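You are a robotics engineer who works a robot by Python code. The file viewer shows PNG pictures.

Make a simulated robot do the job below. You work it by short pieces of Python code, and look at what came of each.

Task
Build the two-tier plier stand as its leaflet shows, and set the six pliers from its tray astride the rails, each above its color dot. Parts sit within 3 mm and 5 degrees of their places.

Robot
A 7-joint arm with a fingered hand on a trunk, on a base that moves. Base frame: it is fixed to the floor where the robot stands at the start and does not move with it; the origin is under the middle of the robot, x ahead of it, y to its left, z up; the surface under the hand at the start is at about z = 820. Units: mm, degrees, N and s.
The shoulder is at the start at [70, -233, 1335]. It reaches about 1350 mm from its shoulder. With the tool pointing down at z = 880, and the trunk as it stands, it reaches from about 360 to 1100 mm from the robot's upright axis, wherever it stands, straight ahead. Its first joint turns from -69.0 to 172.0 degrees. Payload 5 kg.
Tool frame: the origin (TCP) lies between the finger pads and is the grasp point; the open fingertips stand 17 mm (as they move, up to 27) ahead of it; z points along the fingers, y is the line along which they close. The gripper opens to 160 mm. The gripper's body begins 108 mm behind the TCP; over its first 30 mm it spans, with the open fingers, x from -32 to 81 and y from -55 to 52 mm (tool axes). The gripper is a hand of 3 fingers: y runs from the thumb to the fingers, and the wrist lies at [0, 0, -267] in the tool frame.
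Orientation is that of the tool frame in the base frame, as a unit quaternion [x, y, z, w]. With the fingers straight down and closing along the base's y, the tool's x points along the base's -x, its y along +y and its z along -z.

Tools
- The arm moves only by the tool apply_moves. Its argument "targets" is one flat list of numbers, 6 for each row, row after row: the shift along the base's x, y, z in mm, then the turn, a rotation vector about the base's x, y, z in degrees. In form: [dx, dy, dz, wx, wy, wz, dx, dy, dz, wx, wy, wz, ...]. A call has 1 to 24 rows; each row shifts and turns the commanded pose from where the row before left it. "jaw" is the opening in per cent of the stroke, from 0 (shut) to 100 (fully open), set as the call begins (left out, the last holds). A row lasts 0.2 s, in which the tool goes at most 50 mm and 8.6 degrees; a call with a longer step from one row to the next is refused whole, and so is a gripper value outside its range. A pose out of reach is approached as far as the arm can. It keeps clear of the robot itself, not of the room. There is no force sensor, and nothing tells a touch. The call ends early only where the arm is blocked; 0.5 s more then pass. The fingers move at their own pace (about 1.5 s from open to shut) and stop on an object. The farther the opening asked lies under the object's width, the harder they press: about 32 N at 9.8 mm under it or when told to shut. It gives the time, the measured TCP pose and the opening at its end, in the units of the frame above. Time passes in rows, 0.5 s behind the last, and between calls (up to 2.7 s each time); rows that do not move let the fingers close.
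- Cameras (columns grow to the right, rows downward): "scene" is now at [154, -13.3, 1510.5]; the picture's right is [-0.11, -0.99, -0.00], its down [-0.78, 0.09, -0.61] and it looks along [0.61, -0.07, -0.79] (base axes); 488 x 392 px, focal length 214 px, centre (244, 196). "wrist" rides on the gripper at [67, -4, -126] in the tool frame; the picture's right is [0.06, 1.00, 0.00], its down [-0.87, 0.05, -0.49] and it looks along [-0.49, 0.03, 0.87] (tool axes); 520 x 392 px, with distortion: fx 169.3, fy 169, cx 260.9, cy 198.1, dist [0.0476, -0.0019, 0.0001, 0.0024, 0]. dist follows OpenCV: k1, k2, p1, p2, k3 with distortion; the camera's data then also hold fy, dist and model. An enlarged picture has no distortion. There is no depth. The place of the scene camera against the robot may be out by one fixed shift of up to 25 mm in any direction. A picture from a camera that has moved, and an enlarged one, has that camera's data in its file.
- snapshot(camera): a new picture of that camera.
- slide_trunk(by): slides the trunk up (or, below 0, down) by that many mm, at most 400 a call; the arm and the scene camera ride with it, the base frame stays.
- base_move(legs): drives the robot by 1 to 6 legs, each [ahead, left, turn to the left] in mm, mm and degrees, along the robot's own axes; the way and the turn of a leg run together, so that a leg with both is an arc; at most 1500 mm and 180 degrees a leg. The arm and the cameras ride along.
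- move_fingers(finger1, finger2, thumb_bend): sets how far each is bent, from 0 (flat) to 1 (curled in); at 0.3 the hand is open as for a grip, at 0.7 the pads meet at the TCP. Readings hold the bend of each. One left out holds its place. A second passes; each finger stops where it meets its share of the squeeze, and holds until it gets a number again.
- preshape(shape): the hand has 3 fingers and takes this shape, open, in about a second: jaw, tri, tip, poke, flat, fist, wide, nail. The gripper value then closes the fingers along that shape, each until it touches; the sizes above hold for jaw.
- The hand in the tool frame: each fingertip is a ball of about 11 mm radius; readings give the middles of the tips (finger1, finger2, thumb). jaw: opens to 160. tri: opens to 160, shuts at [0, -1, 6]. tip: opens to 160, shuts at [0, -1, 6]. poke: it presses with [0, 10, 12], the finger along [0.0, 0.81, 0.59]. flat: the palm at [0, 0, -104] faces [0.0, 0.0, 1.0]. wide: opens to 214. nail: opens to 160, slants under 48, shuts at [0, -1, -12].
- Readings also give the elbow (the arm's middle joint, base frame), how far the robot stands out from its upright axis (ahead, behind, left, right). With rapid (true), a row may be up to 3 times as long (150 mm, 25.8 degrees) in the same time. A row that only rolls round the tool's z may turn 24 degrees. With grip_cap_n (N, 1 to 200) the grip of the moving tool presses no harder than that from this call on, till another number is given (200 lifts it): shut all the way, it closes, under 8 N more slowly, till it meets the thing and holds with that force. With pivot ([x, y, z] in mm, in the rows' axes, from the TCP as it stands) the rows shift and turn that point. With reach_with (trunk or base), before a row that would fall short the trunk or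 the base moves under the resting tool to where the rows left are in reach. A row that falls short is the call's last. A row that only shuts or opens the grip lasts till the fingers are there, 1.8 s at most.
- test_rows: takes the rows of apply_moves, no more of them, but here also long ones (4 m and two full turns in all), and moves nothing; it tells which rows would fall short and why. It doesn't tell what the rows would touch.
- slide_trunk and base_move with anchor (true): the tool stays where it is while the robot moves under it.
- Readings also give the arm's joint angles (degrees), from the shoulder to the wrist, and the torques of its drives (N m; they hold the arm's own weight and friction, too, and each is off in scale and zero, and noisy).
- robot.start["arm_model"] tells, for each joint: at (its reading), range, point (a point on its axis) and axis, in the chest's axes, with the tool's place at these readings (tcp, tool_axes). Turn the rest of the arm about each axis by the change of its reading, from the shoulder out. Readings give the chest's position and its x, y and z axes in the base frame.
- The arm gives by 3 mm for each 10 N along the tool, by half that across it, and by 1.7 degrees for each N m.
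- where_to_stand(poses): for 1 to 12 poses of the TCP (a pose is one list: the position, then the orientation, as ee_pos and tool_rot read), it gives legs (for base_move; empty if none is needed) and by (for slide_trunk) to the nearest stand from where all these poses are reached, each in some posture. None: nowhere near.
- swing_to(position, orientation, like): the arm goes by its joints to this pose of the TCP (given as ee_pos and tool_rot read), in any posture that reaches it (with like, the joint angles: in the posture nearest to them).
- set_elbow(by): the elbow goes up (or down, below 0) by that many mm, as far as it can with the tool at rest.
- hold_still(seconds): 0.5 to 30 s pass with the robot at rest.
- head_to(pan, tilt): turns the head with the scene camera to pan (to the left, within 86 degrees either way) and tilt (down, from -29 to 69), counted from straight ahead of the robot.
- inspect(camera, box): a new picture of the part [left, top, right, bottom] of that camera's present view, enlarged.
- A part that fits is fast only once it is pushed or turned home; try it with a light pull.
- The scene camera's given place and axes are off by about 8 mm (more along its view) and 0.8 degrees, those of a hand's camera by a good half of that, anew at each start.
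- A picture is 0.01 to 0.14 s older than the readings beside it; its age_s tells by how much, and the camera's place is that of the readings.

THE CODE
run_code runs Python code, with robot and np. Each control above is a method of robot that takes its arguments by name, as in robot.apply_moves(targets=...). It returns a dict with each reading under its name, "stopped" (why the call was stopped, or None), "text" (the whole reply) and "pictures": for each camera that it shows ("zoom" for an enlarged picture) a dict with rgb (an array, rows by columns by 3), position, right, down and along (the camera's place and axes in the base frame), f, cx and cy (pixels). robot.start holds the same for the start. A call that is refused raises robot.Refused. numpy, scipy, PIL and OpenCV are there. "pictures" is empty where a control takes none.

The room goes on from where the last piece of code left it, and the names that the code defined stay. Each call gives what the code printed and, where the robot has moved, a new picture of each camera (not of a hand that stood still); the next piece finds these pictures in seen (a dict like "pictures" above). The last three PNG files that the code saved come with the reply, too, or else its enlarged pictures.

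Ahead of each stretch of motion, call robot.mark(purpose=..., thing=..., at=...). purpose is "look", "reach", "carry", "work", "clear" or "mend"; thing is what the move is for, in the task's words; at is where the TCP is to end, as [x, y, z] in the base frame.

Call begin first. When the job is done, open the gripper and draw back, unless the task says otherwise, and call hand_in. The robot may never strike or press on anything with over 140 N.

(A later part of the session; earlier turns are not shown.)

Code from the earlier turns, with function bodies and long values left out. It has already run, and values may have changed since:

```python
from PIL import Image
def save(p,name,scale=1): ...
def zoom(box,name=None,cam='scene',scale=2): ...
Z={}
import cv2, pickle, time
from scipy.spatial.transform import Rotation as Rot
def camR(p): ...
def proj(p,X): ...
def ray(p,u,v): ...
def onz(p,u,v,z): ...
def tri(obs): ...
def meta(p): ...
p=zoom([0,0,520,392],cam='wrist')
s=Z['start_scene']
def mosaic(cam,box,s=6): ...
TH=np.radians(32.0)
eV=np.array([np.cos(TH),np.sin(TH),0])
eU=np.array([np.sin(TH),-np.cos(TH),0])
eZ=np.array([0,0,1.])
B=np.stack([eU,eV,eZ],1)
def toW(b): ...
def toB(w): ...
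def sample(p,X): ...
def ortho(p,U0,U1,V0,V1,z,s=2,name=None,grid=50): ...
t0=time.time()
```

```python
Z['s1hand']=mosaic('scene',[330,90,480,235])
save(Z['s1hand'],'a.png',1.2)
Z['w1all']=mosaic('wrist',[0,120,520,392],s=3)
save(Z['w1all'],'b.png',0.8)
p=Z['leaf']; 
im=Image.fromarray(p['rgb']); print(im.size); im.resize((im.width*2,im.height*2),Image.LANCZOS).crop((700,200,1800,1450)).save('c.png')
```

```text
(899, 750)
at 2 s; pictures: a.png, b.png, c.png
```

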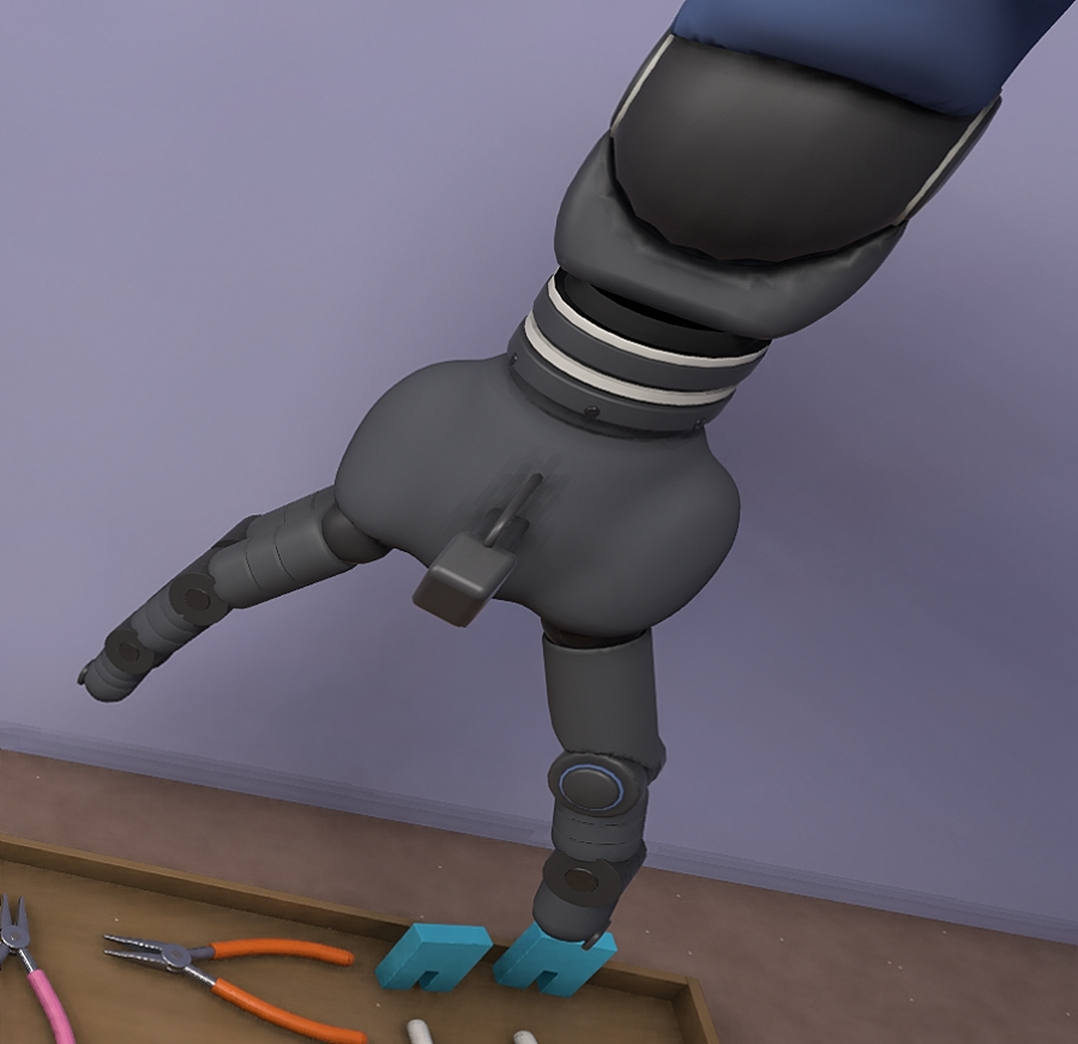

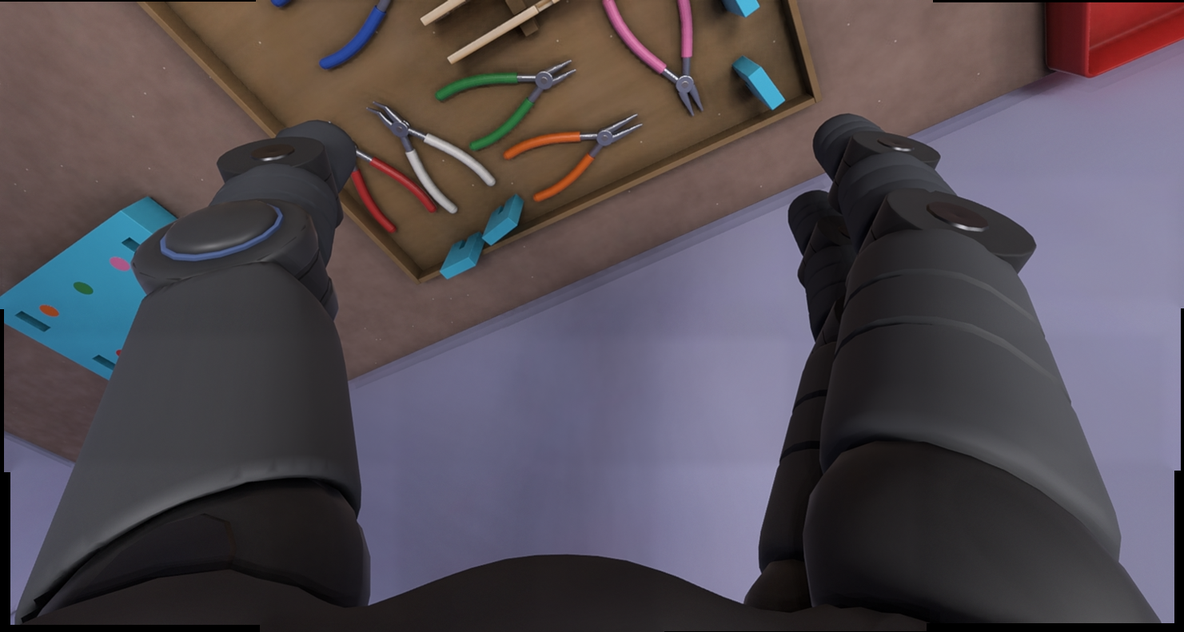

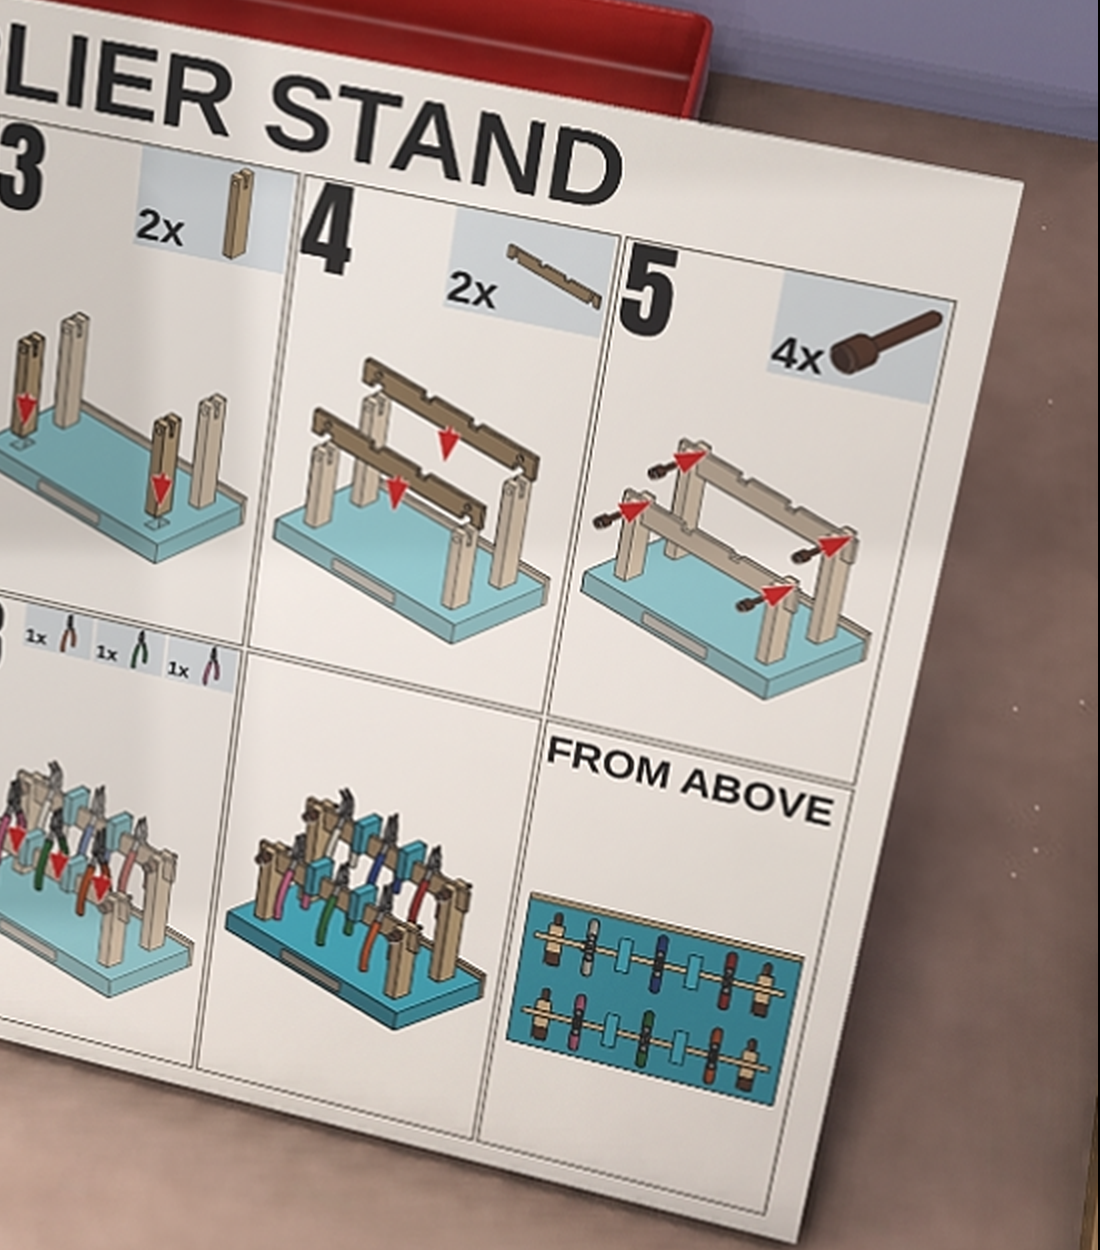

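```python
s1,w1=Z['s1'],Z['w1']
C=dict(blue=((576,482),(602,390)),green=((431,269),(842,541)),orange=((387,167),(937,631)),pink=((252,151),(1063,548)),white=((686,360),(617,616)),
 sp1=((589,579),(532,289)),sp2=((534,546),(589,281)),sp3=((843,588),(398,483)),trayBL=((108,39),(1277,575)),trayBR=((820,185),(645,859)),trayFR=((1089,965),(8,204)),
 pin1=((622,664),(345,41)),pin4=((904,741),(139,236)),rail1R=((561,395),(655,456)),rail2R=((552,343),(696,516)),rail1L=((117,286),(1134,153)),post4TR=((443,406),(735,345)),post2TL=((212,351),(979,185)),
 blockTL=((567,646),(447,78)),div1=((187,191),(1143,356)))
for k,(a,b) in C.items():
    X,e=tri([(s1,*a),(w1,b[0]/.75,b[1]/.75)]); print(k,toB(X),np.round(e,1))
print(robot.start['tool_rot'],robot.start['ee_pos'],robot.start['chest axes'])
AM=robot.start['arm_model']
Q0=np.array(AM['at']);PT=np.array(AM['point']);AX=np.array(AM['axis']);AX/=np.linalg.norm(AX,axis=1)[:,None];RG=np.array(AM['range'])
T0p=np.array(AM['tcp']);T0R=np.array(AM['tool_axes']).T
def fk(q,full=False):
    R=np.eye(3);t=np.zeros(3);pts=[];axs=[]
    for i in range(7):
        pts.append(R@PT[i]+t);axs.append(R@AX[i])
        Ri=Rot.from_rotvec(AX[i]*np.radians(q[i]-Q0[i])).as_matrix()
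        t=t+R@(PT[i]-Ri@PT[i]);R=R@Ri
    if full: return R@T0p+t,R@T0R,np.array(pts),np.array(axs)
    return R@T0p+t,R@T0R
print(fk(Q0,True))
print(fk(np.zeros(7),True))
```

```text
blue [368.02 531.95 830.89] [1.1 1.1]
green [305.64 654.08 823.36] [0.3 0.3]
orange [285.1  729.82 819.38] [0.2 0.2]
pink [198.01 716.66 823.55] [1.4 1.4]
white [441.53 626.86 830.51] [2.9 2.9]
sp1 [369.99 482.49 824.87] [1. 1.]
sp2 [344.61 492.75 824.46] [0.6 0.6]
sp3 [494.96 513.11 827.19] [2.8 2.8]
trayBL [ 97.57 785.03 830.88] [3.1 3.1]
trayBR [539.87 773.39 842.82] [4.3 4.3]
trayFR [534.64 361.14 845.77] [0.1 0.1]
pin1 [348.24 418.12 883.41] [1.5 1.5]
pin4 [461.17 417.98 885.42] [2.7 2.7]
rail1R [356.56 570.07 851.44] [1.2 1.2]
rail2R [357.09 602.79 850.46] [1.6 1.6]
rail1L [114.7  571.36 854.7 ] [2.1 2.1]
post4TR [295.72 549.4  845.16] [0.2 0.2]
post2TL [171.75 549.97 844.15] [1.6 1.6]
blockTL [334.98 429.16 860.64] [0.2 0.2]
div1 [143.54 635.57 877.27] [5.5 5.5]
[0.0, 1.0, 0.0, -0.001] [683.6, 133.4, 1059.1] [[1.0, 0.0, -0.0049], [0.0, 1.0, 0.0016], [0.0049, -0.0016, 1.0]]
(array([ 674.8,  137.2, -269.2]), array([[-1.  ,  0.  ,  0.01],
       [-0.  ,  1.  , -0.  ],
       [-0.01, -0.  , -1.  ]]), array([[  63.5, -143.2,    1.1],
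       [  63.5, -231.1,    1.2],
       [ 219.7, -254.7,   59.6],
       [ 592.7, -273.8,  188.1],
       [ 644.1,  136.7,   87.4],
       [ 672.5,  137.8,   -2.4],
       [ 673. ,  137.7,  -57.4]]), array([[ 0.  , -1.  ,  0.  ],
       [ 0.35, -0.  , -0.94],
       [ 0.93, -0.14,  0.35],
       [-0.3 ,  0.26,  0.92],
       [ 0.95,  0.05,  0.3 ],
       [-0.05,  1.  , -0.  ],
       [ 0.01, -0.  , -1.  ]]))
(array([   70.16,  -233.18, -1345.44]), array([[ 0.,  1.,  0.],
       [ 1., -0., -0.],
       [-0.,  0., -1.]]), array([[   63.5 ,  -143.2 ,     1.1 ],
       [   63.46,  -231.1 ,     1.25],
       [   64.37,  -231.36,  -167.16],
       [  104.03,  -231.94,  -560.14],
       [   68.5 ,  -232.61,  -984.44],
       [   68.88,  -232.76, -1078.63],
       [   69.14,  -232.88, -1133.63]]), array([[ 0., -1.,  0.],
       [-1., -0., -0.],
       [ 0., -0., -1.],
       [-0., -1.,  0.],
       [-1.,  0., -0.],
       [-0., -1.,  0.],
       [ 0., -0., -1.]]))
at 2 s; pictures: none, as the robot has not moved
```

```python
s=Z['start_scene']; k=392/65
def zz(u,v): return (295+(u-244)/k,137.5+(v-196)/k)
for n,uv in dict(BL=(76,212),BR=(283,96),FR=(428,177),FL=(221,309),sBL=(134,219),sBR=(294,126),sFR=(370,171),sFL=(211,271),white=(163,201),blue=(217,170),red=(268,141),pink=(241,252),green=(294,218),orange=(345,187)).items():
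    print(n,toB(onz(s,*zz(*uv),844)))
print('bottom FL',toB(onz(s,*zz(217,337),820)))
for n,(u,v) in dict(benchFR=(398,138),benchBR=(315,97),benchF=(95,390),f2=(250,264)).items(): print(n,toB(onz(s,u,v,820)))
s=Z['h48_full']
for n,(u,v) in dict(benchFL=(113,274),benchF=(380,351),benchB=(400,208),leafFL=(156,249),leafFR=(275,279)).items(): print(n,toB(onz(s,u,v,820)))
def ik(p,R,q0,iters=60,qn=None):
    q=np.array(q0,float)
    lo,hi=RG[:,0]+2,RG[:,1]-2
    for it in range(iters):
        pp,RR,pts,axs=fk(q,True)
        e=np.r_[(p-pp)/300,Rot.from_matrix(R@RR.T).as_rotvec()]
        J=np.r_[np.cross(axs,pp-pts).T/300,axs.T]
        mid=(lo+hi)/2;half=(hi-lo)/2;u=(q-mid)/half
        w=1/(1+20*np.abs(u)**8)
        Jw=J*w
        Jp=Jw.T@np.linalg.inv(J@Jw.T+1e-4*np.eye(6))
        g=-(u**5)*0.3*(it<iters-10)
        dq=Jp@e+(np.eye(7)-Jp@J)@g
        m=np.abs(dq).max()
        if m>0.3: dq*=0.3/m
        q=np.clip(q+np.degrees(dq),lo,hi)
    pp,RR=fk(q)
    return q,np.linalg.norm(p-pp),np.degrees(np.linalg.norm(Rot.from_matrix(R@RR.T).as_rotvec()))
def ori(z,y):
    z=np.array(z,float);z/=np.linalg.norm(z);y=np.array(y,float);y-=z*(y@z);y/=np.linalg.norm(y)
    return np.stack([np.cross(y,z),y,z],1)
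```

```text
BL [722.13 732.19 844.  ]
BR [979.34 739.08 844.  ]
FR [985.54 582.15 844.  ]
FL [729.37 575.79 844.  ]
sBL [753.02 695.96 844.  ]
sBR [952.46 701.9  844.  ]
sFR [953.85 618.01 844.  ]
sFL [755.39 611.54 844.  ]
white [788.15 698.06 844.  ]
blue [853.64 699.67 844.  ]
red [918.16 700.98 844.  ]
pink [790.73 612.8  844.  ]
green [856.06 615.49 844.  ]
orange [920.34 616.68 844.  ]
bottom FL [726.42 571.52 820.  ]
benchFR [1285.86  345.49  820.  ]
benchBR [1278.24  888.14  820.  ]
benchF [-220.    305.38  820.  ]
f2 [266.1  310.95 820.  ]
benchFL [-493.39  296.13  820.  ]
benchF [327.05 314.84 820.  ]
benchB [470.49 858.9  820.  ]
leafFL [-405.32  415.72  820.  ]
leafFR [ 25.11 426.53 820.  ]
at 2 s; pictures: none, as the robot has not moved
```

```python
def zx(z,x):
    z=np.array(z,float);z/=np.linalg.norm(z);x=np.array(x,float);x-=z*(x@z);x/=np.linalg.norm(x)
    return np.stack([x,np.cross(z,x),z],1)
sn=lambda a:np.sin(np.radians(a));cs=lambda a:np.cos(np.radians(a))
POSES={
'postpick':([145,490,850],zx([0,0,-1],[0,1,0])),
'postpick4':([285,520,850],zx([0,0,-1],[0,1,0])),
'placeL-U':([755,699,960],zx([-1,0,0],[0,0,1])),
'placeR-U':([955,615,920],zx([-1,0,0],[0,0,1])),
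'placeL+U':([755,615,920],zx([1,0,0],[0,0,1])),
'placeR+U':([955,699,960],zx([1,0,0],[0,0,1])),
'rail x-U':([235,600,850],zx([0,0,-1],[-1,0,0])),
'rail x+U':([235,600,850],zx([0,0,-1],[1,0,0])),
'railp x-U':([855,699,990],zx([0,0,-1],[-1,0,0])),
'railp x+U':([855,699,990],zx([0,0,-1],[1,0,0])),
'pinpick':([350,418,880],zx([0,0,-1],[1,0,0])),
'pinL':([755,550,942],zx([0,1,0],[0,0,1])),
'pinR':([955,550,942],zx([0,1,0],[0,0,1])),
'green45':([305,654,835],zx([1,0,-1],[-1,0,0])),
'pink45':([198,716,835],zx([0,-1,-1],[0,1,0])),
'red45':([495,620,835],zx([0,1,-1],[0,-1,0])),
'pl-U45':([855,699,1010],zx([-1,0,-1],[0,0,1])),
'pl+U45':([855,699,1010],zx([1,0,-1],[0,0,1])),
}
rng=np.random.default_rng(0)
seeds=[Q0,[60,30,-40,90,0,0,0],[40,40,-20,100,20,-30,90],[40,40,-20,100,20,-30,-90],[90,40,-90,100,-40,20,-90],[20,20,0,100,0,0,0],[100,20,-100,90,-60,0,-60]]
def best_ik(pB,RB,Ur,Vr,hd,zc=1335):
    Rr=Rot.from_euler('z',90+hd,degrees=True).as_matrix()  # robot axes in the bench frame
    o=np.array([Ur,Vr,zc])+Rr@[7,0,0]
    p=Rr.T@(np.array(pB)-o);R=Rr.T@RB
    best=None
    for s in seeds:
        q,e,a=ik(p,R,s,iters=40)
        if e<2 and a<1:
            m=np.min(np.minimum(q-RG[:,0],RG[:,1]-q))
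            if best is None or m>best[0]: best=(m,q)
    return best
t0=time.time()
for st in [(350,-10,0),(520,-10,0),(680,-10,0)]:
    print(st)
    for n,(p,R) in POSES.items():
        b=best_ik(p,R,*st)
        print('  ',n,None if b is None else (round(b[0]),np.round(b[1])))
print(time.time()-t0)
```

```text
(350, -10, 0)
   postpick (19, array([  97.,   -4., -114.,  112.,  -65.,   -2.,  -67.]))
   postpick4 (19, array([  97.,   11., -116.,  120.,  -65.,   -6.,  -74.]))
   placeL-U (31, array([ 44.,  65., -59.,  78., -53.,  75., 111.]))
   placeR-U (16, array([  63.,   74., -100.,   66.,  -20.,   99.,  123.]))
   placeL+U None
   placeR+U (10, array([ 22., -13.,  17.,  95.,  71.,  11.,  62.]))
   rail x-U (7, array([ 110.,   -1., -132.,  109.,  -44.,    7., -165.]))
   rail x+U (19, array([  97.,    7., -115.,  107.,  -65.,   -0.,    8.]))
   railp x-U (9, array([ 116.,   61., -126.,  103.,  -75.,    9.,  129.]))
   railp x+U (11, array([114., -12., 122., 105.,  59.,  17.,  -0.]))
   pinpick (7, array([ 100.,   14., -117.,  137.,  -66.,  -10.,   28.]))
   pinL (10, array([-29.,  65., -31., 134.,  58., -12., 120.]))
   pinR (23, array([-20.,   7.,  53., 121., -47.,  -2., 121.]))
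   green45 None
   pink45 None
   red45 (10, array([ 10.,  36., -33., 134., -47., -83.,   4.]))
   pl-U45 (18, array([  98.,   73., -108.,   87.,  -66.,   46.,  111.]))
   pl+U45 None
(520, -10, 0)
   postpick (4, array([  92.,  -19., -108.,   91.,  -71.,    2.,  -70.]))
   postpick4 (17, array([  97.,   -6., -113.,  106.,  -65.,    0.,  -70.]))
   placeL-U (30, array([ 28.,  54., -35.,  91., -54.,  54., 120.]))
   placeR-U (33, array([ 33.,  71., -56.,  83., -51.,  76., 107.]))
   placeL+U None
   placeR+U (2, array([ 21., -21.,   7.,  95.,  82.,  20.,  64.]))
   rail x-U (8, array([ 107.,  -15., -126.,   93.,  -49.,   14., -162.]))
   rail x+U (14, array([  95.,   -9., -112.,   91.,  -67.,    5.,   10.]))
   railp x-U (12, array([ 113.,   50., -121.,  111.,  -72.,    9.,  148.]))
   railp x+U (12, array([ 114.,   50., -122.,  111.,  -72.,    9.,  -32.]))
   pinpick (19, array([ 101.,   -4., -113.,  123.,  -64.,   -3.,   34.]))
   pinL (6, array([-20.,  41., -40., 138.,  53., -15.,  94.]))
   pinR (11, array([-32.,  69., -30., 133.,  60., -12., 125.]))
   green45 None
   pink45 None
   red45 (17, array([ 32.,  29., -68., 127., -18., -96.,  -1.]))
   pl-U45 (24, array([ 82.,  70., -87., 102., -60.,  34., 130.]))
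   pl+U45 None
(680, -10, 0)
   postpick None
   postpick4 (3, array([  91.,  -20., -108.,   85.,  -72.,    3.,  -75.]))
   placeL-U (30, array([ 26.,  42., -30.,  98., -54.,  38., 124.]))
   placeR-U (34, array([ 17.,  61., -32.,  96., -50.,  57., 117.]))
   placeL+U None
   placeR+U None
   rail x-U None
   rail x+U None
   railp x-U (9, array([ 108.,   37., -115.,  112.,  -72.,    9.,  163.]))
   railp x+U (15, array([ 111.,   36., -119.,  112.,  -69.,   10.,  -16.]))
   pinpick (6, array([  97.,  -17., -107.,  105.,  -70.,    1.,   31.]))
   pinL (9, array([-17.,  19., -48., 135.,  53., -13.,  74.]))
   pinR (6, array([-22.,  46., -38., 138.,  54., -15., 100.]))
   green45 None
   pink45 None
   red45 (13, array([  43.,   14.,  -83.,  116.,   -2., -102.,   -4.]))
   pl-U45 (23, array([ 69.,  60., -69., 109., -61.,  21., 142.]))
   pl+U45 (4, array([ 120.,   -4., -143.,  103.,  -80.,   22.,   -6.]))
4.972912788391113
at 2 s; pictures: none, as the robot has not moved
```

```python
KX=[np.array([[0,-a[2],a[1]],[a[2],0,-a[0]],[-a[1],a[0],0]]) for a in AX]
def fkb(q):
    n=len(q);R=np.tile(np.eye(3),(n,1,1));t=np.zeros((n,3));pts=np.zeros((n,7,3));axs=np.zeros((n,7,3))
    a=np.radians(q-Q0)
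    for i in range(7):
        pts[:,i]=R@PT[i]+t;axs[:,i]=R@AX[i]
        Ri=np.eye(3)+np.sin(a[:,i])[:,None,None]*KX[i]+(1-np.cos(a[:,i]))[:,None,None]*(KX[i]@KX[i])
        t=t+np.einsum('nij,nj->ni',R,PT[i]-Ri@PT[i]);R=R@Ri
    return R@T0p+t,R@T0R,pts,axs
def ikb(p,R,q,iters=40,gain=0.3):
    q=np.array(q,float);lo,hi=RG[:,0]+1,RG[:,1]-1;mid=(lo+hi)/2;half=(hi-lo)/2
    for it in range(iters):
        pp,RR,pts,axs=fkb(q)
        e=np.c_[(p-pp)/300,Rot.from_matrix(R@RR.transpose(0,2,1)).as_rotvec()]
        J=np.concatenate([np.cross(axs,pp[:,None]-pts)/300,axs],2).transpose(0,2,1)
        u=(q-mid)/half;w=1/(1+10*np.abs(u)**12)
        Jw=J*w[:,None,:]
        Jp=Jw.transpose(0,2,1)@np.linalg.inv(J@Jw.transpose(0,2,1)+1e-4*np.eye(6))
        g=-(u**7)*gain*(it<iters-8)
        dq=np.einsum('nij,nj->ni',Jp,e-np.einsum('nij,nj->ni',J,g))+g
        m=np.abs(dq).max(1,keepdims=True);dq*=np.minimum(1,0.4/np.maximum(m,1e-9))
        q=np.clip(q+np.degrees(dq),lo,hi)
    pp,RR,pts,_=fkb(q)
    ok=(np.linalg.norm(p-pp,axis=1)<2)&(np.linalg.norm(Rot.from_matrix(R@RR.transpose(0,2,1)).as_rotvec(),axis=1)<0.02)
    return q,ok,np.minimum(q-RG[:,0],RG[:,1]-q).min(1),pts
SEEDS=np.array([[a,b,c,95,0,d,e] for a,b,c in [(30,20,-10),(60,45,-60),(100,20,-105)] for d in (-60,40) for e in (-110,0,110)],float)
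def standeval(poses,Ur,Vr,hd,zc):
    Rr=Rot.from_euler('z',90+hd,degrees=True).as_matrix();o=np.array([Ur,Vr,zc])+Rr@[7,0,0]
    P=np.array([Rr.T@(np.array(p)-o) for p,R in poses.values()]);RR=np.array([Rr.T@R for p,R in poses.values()])
    n=len(SEEDS)
    q,ok,m,pts=ikb(np.repeat(P,n,0),np.repeat(RR,n,0),np.tile(SEEDS,(len(P),1)),iters=30)
    m=np.where(ok&(q[:,2]<40),m,-1).reshape(len(P),n);i=m.argmax(1)
    return m.max(1),q.reshape(len(P),n,7)[np.arange(len(P)),i]
POSES['green45']=([305,654,835],zx([sn(30),0,-cs(30)],[-1,0,0]))
POSES['pink45']=([198,716,835],zx([0,-sn(30),-cs(30)],[0,1,0]))
POSES['red45']=([495,620,835],zx([0,sn(30),-cs(30)],[0,-1,0]))
POSES['pl-U45']=([855,699,1010],zx([-cs(30),0,-sn(30)],[0,0,1]))
POSES['pl+U45']=([855,699,1010],zx([cs(30),0,-sn(30)],[0,0,1]))
print(list(POSES))
t0=time.time()
for Ur in (0,200,350,500):
  for Vr in (-10,-150):
    for hd in (-32,0,25):
      for zc in (1335,1520):
        m,q=standeval(POSES,Ur,Vr,hd,zc)
        print((Ur,Vr,hd,zc),' '.join('%3d'%x for x in m))
print(time.time()-t0)
```

```text
['postpick', 'postpick4', 'placeL-U', 'placeR-U', 'placeL+U', 'placeR+U', 'rail x-U', 'rail x+U', 'railp x-U', 'railp x+U', 'pinpick', 'pinL', 'pinR', 'green45', 'pink45', 'red45', 'pl-U45', 'pl+U45']
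(0, -10, -32, 1335)  19  18  -1  -1  10  25  14  19   8   8  17  43  46   7  -1  34  -1  11
(0, -10, -32, 1520)  17  19  -1  -1  10  28  15  18  24  22  17  54  50   6  -1  47  -1  27
(0, -10, 0, 1335)  10  13  -1  -1  18  30   9  15  18  18   1   2   9   1  10  20  -1   5
(0, -10, 0, 1520)  20  20  -1  -1  19  31  15  20  15  15  15  36  45   5  12  34  -1  17
(0, -10, 25, 1335)  -1   4  -1  -1  -1  13   8  11  30  30  -1   2  -1  -1   8  15  -1  20
(0, -10, 25, 1520)  15  19  -1  -1  -1  22  21  25  44  44  10  -1   8   1  14  29  -1  21
(0, -150, -32, 1335)  19  19  -1  -1   6  -1  15  17  -1  -1  18  49  48   3  -1  36  -1  24
(0, -150, -32, 1520)  18  21  -1  -1  23  -1  16  17  -1  -1  18  48  32  14  -1  47  -1  16
(0, -150, 0, 1335)  17  15  -1  -1  19  30  13  16   5   5  12  44  44   6  -1  35  -1  11
(0, -150, 0, 1520)  23  22  -1  -1  20  22  16  20  25  19  20  50  50   8  -1  48  -1  26
(0, -150, 25, 1335)  15  19  -1  -1  -1  22  13  17  33  32   9   4   5   2   5  27  -1  12
(0, -150, 25, 1520)  28  28  -1  -1   5  32  21  25  15  17  21  20  10   7  11  40  -1  27
(200, -10, -32, 1335)   6  18  10  -1   1   8   8  12  13  13  16  27  43  -1  -1  26  11   1
(200, -10, -32, 1520)   8  17  -1  -1   1  10  11  12  16  16  16  44  54   2  -1  41  13   6
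(200, -10, 0, 1335)  18  15  19  -1   7  18   1  17   6  19  -1  17   2  -1  13  12   3   5
(200, -10, 0, 1520)  17  19  11  -1   8  19   6  18  15  15  15  32  36  -1  12  27  17   9
(200, -10, 25, 1335)   7   3   8  -1  -1  -1  -1  14  29  29  -1  -1   2   4  13   4  28  -1
(200, -10, 25, 1520)  17  19  11  -1  -1   1   3  23  39  41   6   3  -1   1  16  21  29   2
(200, -150, -32, 1335)   4  14  -1  -1  -1  20   6   6   9   9  19  38  49  -1  -1  30  -1   5
(200, -150, -32, 1520)   6  13  -1  -1   7  -1   5   5  20  13  17  47  48   1  -1  39  -1  23
(200, -150, 0, 1335)  18  18   9  -1   8  19   8  17   9   9  16  27  44   5  -1  28   9   8
(200, -150, 0, 1520)  19  22  -1  -1   8  21  12  19  15  15  18  44  50   5   7  42  -1  11
(200, -150, 25, 1335)  21  15  10  -1  -1   1   2  14  26  30   5  -1   4  -1   9  19  20  -1
(200, -150, 25, 1520)  20  26  -1  -1  -1   8  11  21  26  26  18  25  20   3  11  33  18   6
(350, -10, -32, 1335)  -1   5  29   9  -1   1  -1  -1  15  15  11  18  30  -1  -1  20  26  -1
(350, -10, -32, 1520)   6   6  17  -1  -1  -1   4   3  16  17  12  38  47   2  -1  36  27  -1
(350, -10, 0, 1335)  19  19  39  16  -1  10   8  19   8   8   7   9  21   1  13  13  22  -1
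(350, -10, 0, 1520)  17  18  30   7  -1  10   5  18  15  15  16  30  35  -1   8  28  33   1
(350, -10, 25, 1335)  17  11  19   2   2  -1  10  16  25  29  -1  -1  -1   8  15   3  39  -1
(350, -10, 25, 1520)  18  18  29   5   3  -1   3  21  34  36  11  18   1   4  18  19  39  -1
(350, -150, -32, 1335)  -1   2   8  -1  -1   1  -1  -1  12  12  10  31  41  -1  -1  24  18  -1
(350, -150, -32, 1520)  -1   3  -1  -1  -1   9  -1  -1  14  14  10  49  46  -1  -1  29  -1   8
(350, -150, 0, 1335)  19  18  28   8  -1  10   4  18  10  10  18  20  30   3  -1  20  22  -1
(350, -150, 0, 1520)  18  19  16  -1  -1  11  10  18  15  16  18  38  46   3  -1  42  32   3
(350, -150, 25, 1335)  17  15  29   7   7  -1   1  18  24  27   9  14  -1  -1   9  18  39  -1
(350, -150, 25, 1520)  19  20  21  -1  -1  -1   7  26  20  20  21  29  21   1   7  32  40  -1
(500, -10, -32, 1335)  -1  -1  39  28  -1  -1  -1  -1  16  17  -1  15  20  -1  -1  16  29  -1
(500, -10, -32, 1520)  -1   4  36  17  -1  -1  -1  -1  16  18   1  35  40  -1  -1  26  32  -1
(500, -10, 0, 1335)   6  19  44  35  -1   1   8  15  11  11  19   5  12  -1  -1  13  37  -1
(500, -10, 0, 1520)   7  17  47  27  -1   1   8  15  15  16  16  27  32  -1  -1  32  45  -1
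(500, -10, 25, 1335)  19  17  31  10  -1   9  15  18  20  22   7   1  -1   7  16   7  39  -1
(500, -10, 25, 1520)  18  18  46  25  -1  -1  10  19  25  26  16  21   9   3  16  23  41  -1
(500, -150, -32, 1335)  -1  -1  26  14  -1  -1  -1  -1  14  14  -1  29  33  -1  -1  12  30  -1
(500, -150, -32, 1520)  -1  -1  -1  -1  -1   4  -1  -1  15  15   4  45  50  -1  -1  17  22   1
(500, -150, 0, 1335)   7  18  44  27  -1   2   4  14  12  12  19  16  22  -1  -1  17  30  -1
(500, -150, 0, 1520)   6  18  35  16  -1   3   9  12  15  19  18  35  39   5  -1  37  39  -1
(500, -150, 25, 1335)  18  17  44  25  -1  -1   5  18  22  27  16   9  -1  -1   1  14  39  -1
(500, -150, 25, 1520)  19  20  38  18  -1  -1   8  22  14  15  18  30  29   2  13  35  49  -1
5.033612251281738
at 2 s; pictures: none, as the robot has not moved
```

```python
hd=37.0
d=toW([450,-35,0])[:2]-np.array([0.1,-2.6])
th=np.radians(hd); Rm=np.array([[np.cos(th/2),np.sin(th/2)],[-np.sin(th/2),np.cos(th/2)]])
leg=Rm@d*(th/2)/np.sin(th/2); print(leg)
robot.mark(purpose='reach',thing='tall post',at=list(toW([260,640,1059])))
r=robot.base_move(legs=[[float(leg[0]),float(leg[1]),hd]])
print(r['text'])
r=robot.head_to(pan=-18,tilt=54)
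print(toB(r['ee_pos']),toB([*r['robot x, y, heading'][:2],0]))
```

```text
[  73.01 -451.04]
time: 4.8
ee_pos: [668.7, 133.7, 1058.4]
tool_rot: [-0.324, 0.946, 0.0, 0.0]
finger_gap: 160.1
shape: jaw
bend: [0.3, 0.3, 0.3]
fingertips: [[14.8, 89.7, 6.4], [-15.6, 90.2, 6.3], [0.2, -92.2, 5.5]]
joint angles: [110.2, 8.0, -105.3, 101.0, -74.1, 17.1, 92.7]
joint torques: [51.37, 6.41, 18.04, -5.96, 0.22, 0.07, -0.07]
elbow: [852.9, -243.1, 1521.5]
trunk travel left (down, up): [-725.0, 215.0]
robot x, y, heading: [209.7, -394.6, 37.8]
stands out: [734.0, 280.0, 280.0, 352.0]
chest position: [216.5, -389.4, 1334.7]
chest axes: [[0.7904, 0.6125, -0.0048], [-0.6125, 0.7904, 0.0007], [0.0042, 0.0024, 1.0]]
head pan, tilt: [48.0, 47.9]
[ 241.04  638.61 1059.1 ] [445.35 -31.37   0.  ]
at 7 s; pictures: scene, wrist
```

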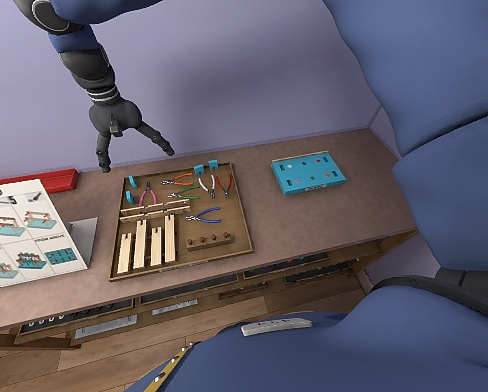

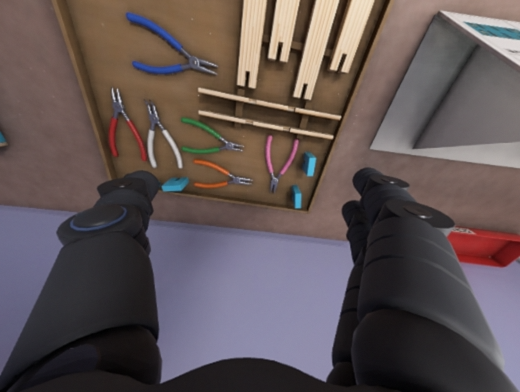

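```python
LAST=r
def state(r): return {k:v for k,v in r.items() if k not in('pictures','text')}
def shot(name,cam,box,s=6):
    p=mosaic(cam,box,s); p['st']=state(LAST); Z[name]=p; return p
shot('s2t','scene',[105,155,260,290]); shot('s2b','scene',[265,145,350,205]); shot('w2','wrist',[50,0,400,230],s=5)
shot('s2h','scene',[70,60,190,180])
save(Z['s2t'],'a.png',1.3); save(Z['s2b'],'b.png',2); save(Z['w2'],'c.png',0.75)
print(meta(Z['s2b']))
```

```text
{'position': array([ 345.1, -327.9, 1506.8]), 'right': array([ 0.34, -0.94,  0.  ]), 'down': array([-0.77, -0.27, -0.58]), 'along': array([ 0.55,  0.2 , -0.81]), 'f': 1284.0, 'cx': np.float64(-125.97021870637505), 'cy': np.float64(306.2121917170777), 'age_s': 0.033, 'cam': 'scene', 'st': {'stopped': None, 'time': 6.5, 'ee_pos': [669.3, 134.0, 1059.1], 'tool_rot': [-0.324, 0.946, 0.001, -0.001], 'finger_gap': 160.1, 'shape': 'jaw', 'bend': [0.3, 0.3, 0.3], 'fingertips': [[14.8, 89.7, 6.4], [-15.6, 90.2, 6.3], [0.2, -92.2, 5.5]], 'joint angles': [110.1, 8.1, -105.3, 101.1, -74.1, 17.0, 92.7], 'joint torques': [52.35, 4.08, 18.47, -3.39, 0.19, -0.02, -0.25], 'elbow': [851.9, -245.5, 1520.0], 'trunk travel left (down, up)': [-725.0, 215.0], 'robot x, y, heading': [209.4, -394.3, 37.8], 'stands out': [734.0, 280.0, 280.0, 354.0], 'chest position': [216.2, -390.8, 1334.8], 'chest axes': [[0.7906, 0.6123, -0.0049], [-0.6123, 0.7907, 0.0016], [0.0049, 0.0017, 1.0]], 'head pan, tilt': [-18.0, 54.1]}}
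at 7 s; pictures: a.png, b.png, c.png
```

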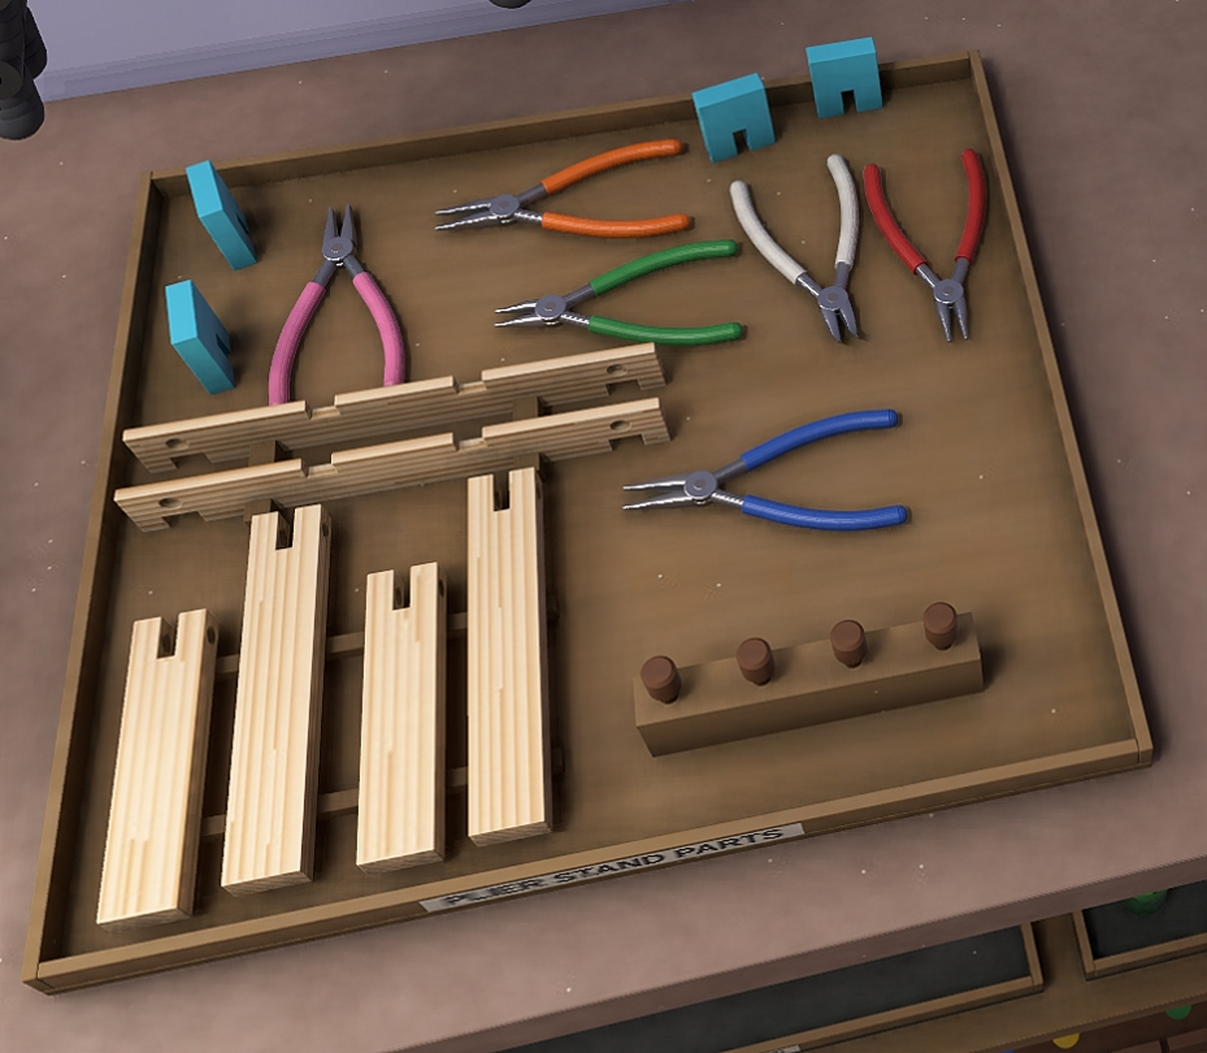

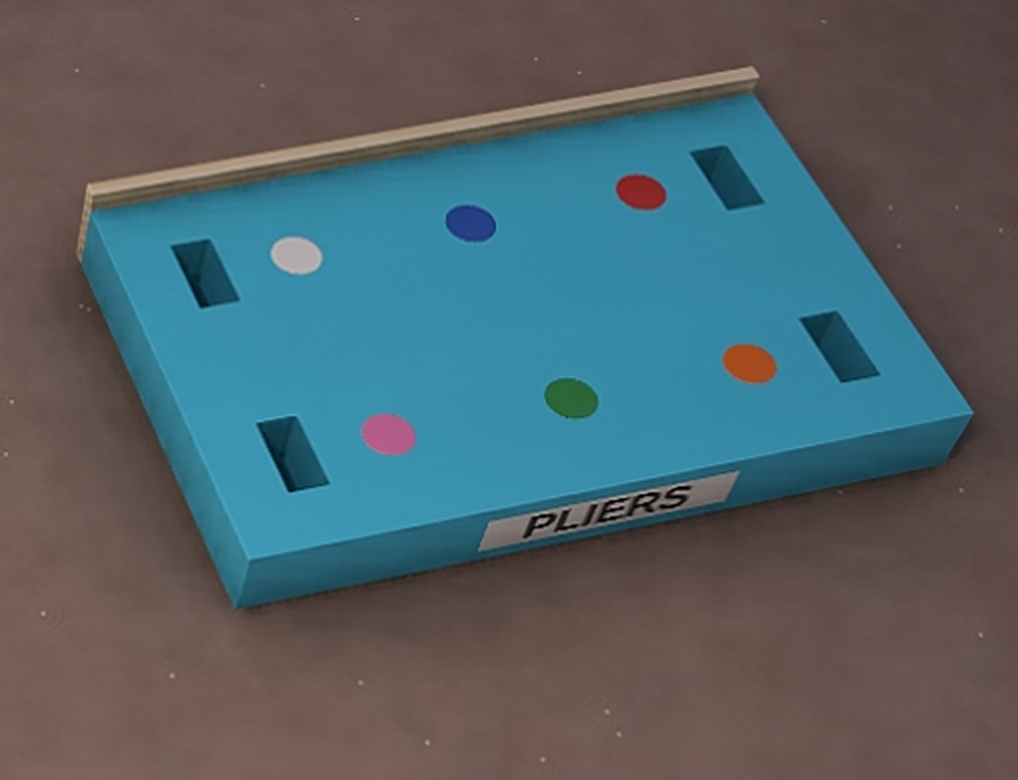

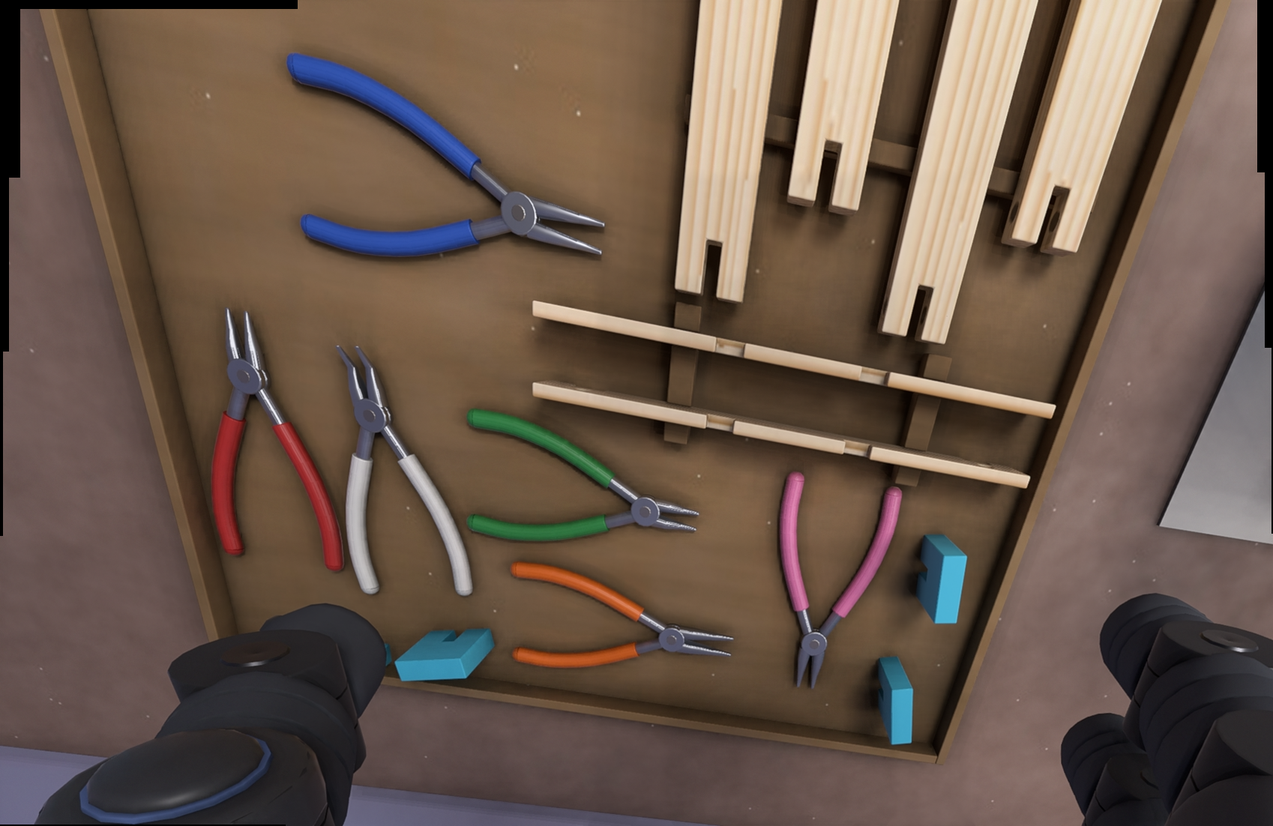

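```python
from scipy import ndimage as ndi
def specks(p,sig=None):
    g=p['rgb'].astype(np.float32).mean(2)
    k=15 if p['cam']=='scene' else 21
    bg=cv2.medianBlur(g.astype(np.uint8),k).astype(np.float32)
    d=cv2.GaussianBlur(g-bg,(0,0),1.0)
    mx=(d==ndi.maximum_filter(d,9))&(d>7)
    out=[];R=k//2+3
    yy,xx=np.mgrid[-R:R+1,-R:R+1];rr=np.hypot(xx,yy)
    for y,x in zip(*np.nonzero(mx)):
        if y<R or x<R or y>=g.shape[0]-R or x>=g.shape[1]-R: continue
        w=g[y-R:y+R+1,x-R:x+R+1];ring=w[(rr>R*0.62)&(rr<=R)]
        if ring.std()>4.0 or ring.mean()<35 or ring.mean()>150: continue
        c=p['rgb'][y-R:y+R+1,x-R:x+R+1][(rr>R*0.62)&(rr<=R)].mean(0)
        if not(c[0]>c[2]+5 and c[0]>=c[1]): continue
        dd=d[y-R:y+R+1,x-R:x+R+1];ww=np.clip(dd-0.35*d[y,x],0,None)*(rr<R*0.6)
        if d[y,x]<3.0*ring.std(): continue
        out.append((x+.5+(ww*xx).sum()/ww.sum(),y+.5+(ww*yy).sum()/ww.sum(),d[y,x]))
    return np.array(out).reshape(-1,3)
shot('s2m','scene',[240,130,400,260])
import matplotlib; matplotlib.use('Agg'); import matplotlib.pyplot as plt
SP={}
plt.figure(figsize=(14,8))
for n,m in zip(['s1','w1','s2t','s2m','w2'],'ox+s*'):
    SP[n]=specks(Z[n]); X=np.array([toB(onz(Z[n],u,v,822)) for u,v,_ in SP[n]]); print(n,len(X))
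    plt.scatter(X[:,0],X[:,1],marker=m,label=n,s=25,alpha=.7)
plt.legend();plt.axis('equal');plt.xlim(-50,1150);plt.ylim(280,900);plt.tight_layout();plt.savefig('a.png',dpi=90)
```

```text
Traceback (most recent call last):
  File "code16", line 22, in <module>
    import matplotlib; matplotlib.use('Agg'); import matplotlib.pyplot as plt
    ^^^^^^^^^^^^^^^^^
ModuleNotFoundError: No module named 'matplotlib'
at 7 s; pictures: 116_zoom.png, 117_zoom.png, 118_zoom.png
```

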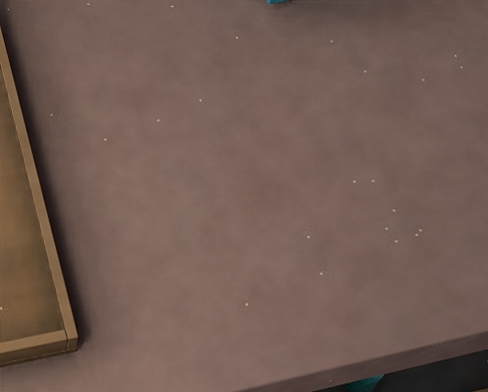

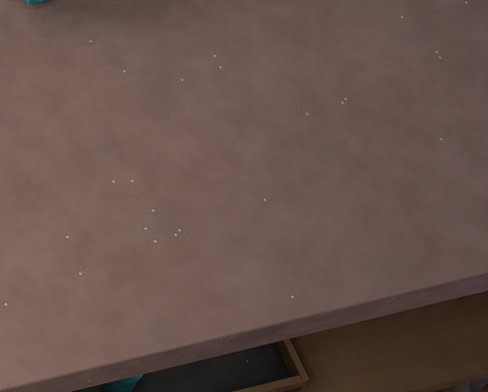

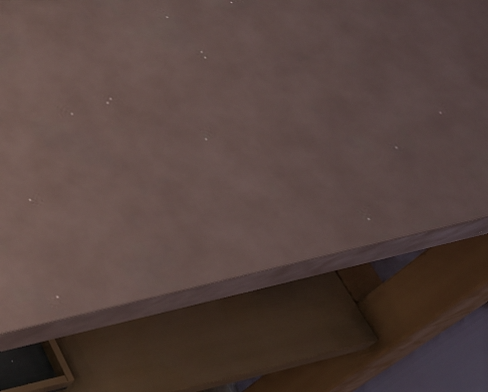

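```python
SP={}
COL=[(255,0,0),(0,160,0),(0,0,255),(200,0,200),(0,170,170),(255,128,0),(100,100,100),(0,0,0)]
def plotspecks(names,f=lambda p:p,name='a.png'):
    im=np.full((760,1440,3),255,np.uint8)
    for i,n in enumerate(names):
        if n not in SP: SP[n]=specks(Z[n])
        p=f(Z[n]);X=np.array([toB(onz(p,u,v,822)) for u,v,_ in SP[n]]); print(n,len(X))
        for x in X: cv2.drawMarker(im,(int((x[0]+50)*1.2),int((900-x[1])*1.2)),COL[i%8],i%7,9,1)
        cv2.putText(im,n,(10,20+18*i),0,.6,COL[i%8],2)
    Image.fromarray(im).save(name)
plotspecks(['s1','w1','s2t','s2m','w2'])
```

```text
s1 33
w1 37
s2t 26
s2m 66
w2 24
at 7 s; pictures: a.png
```

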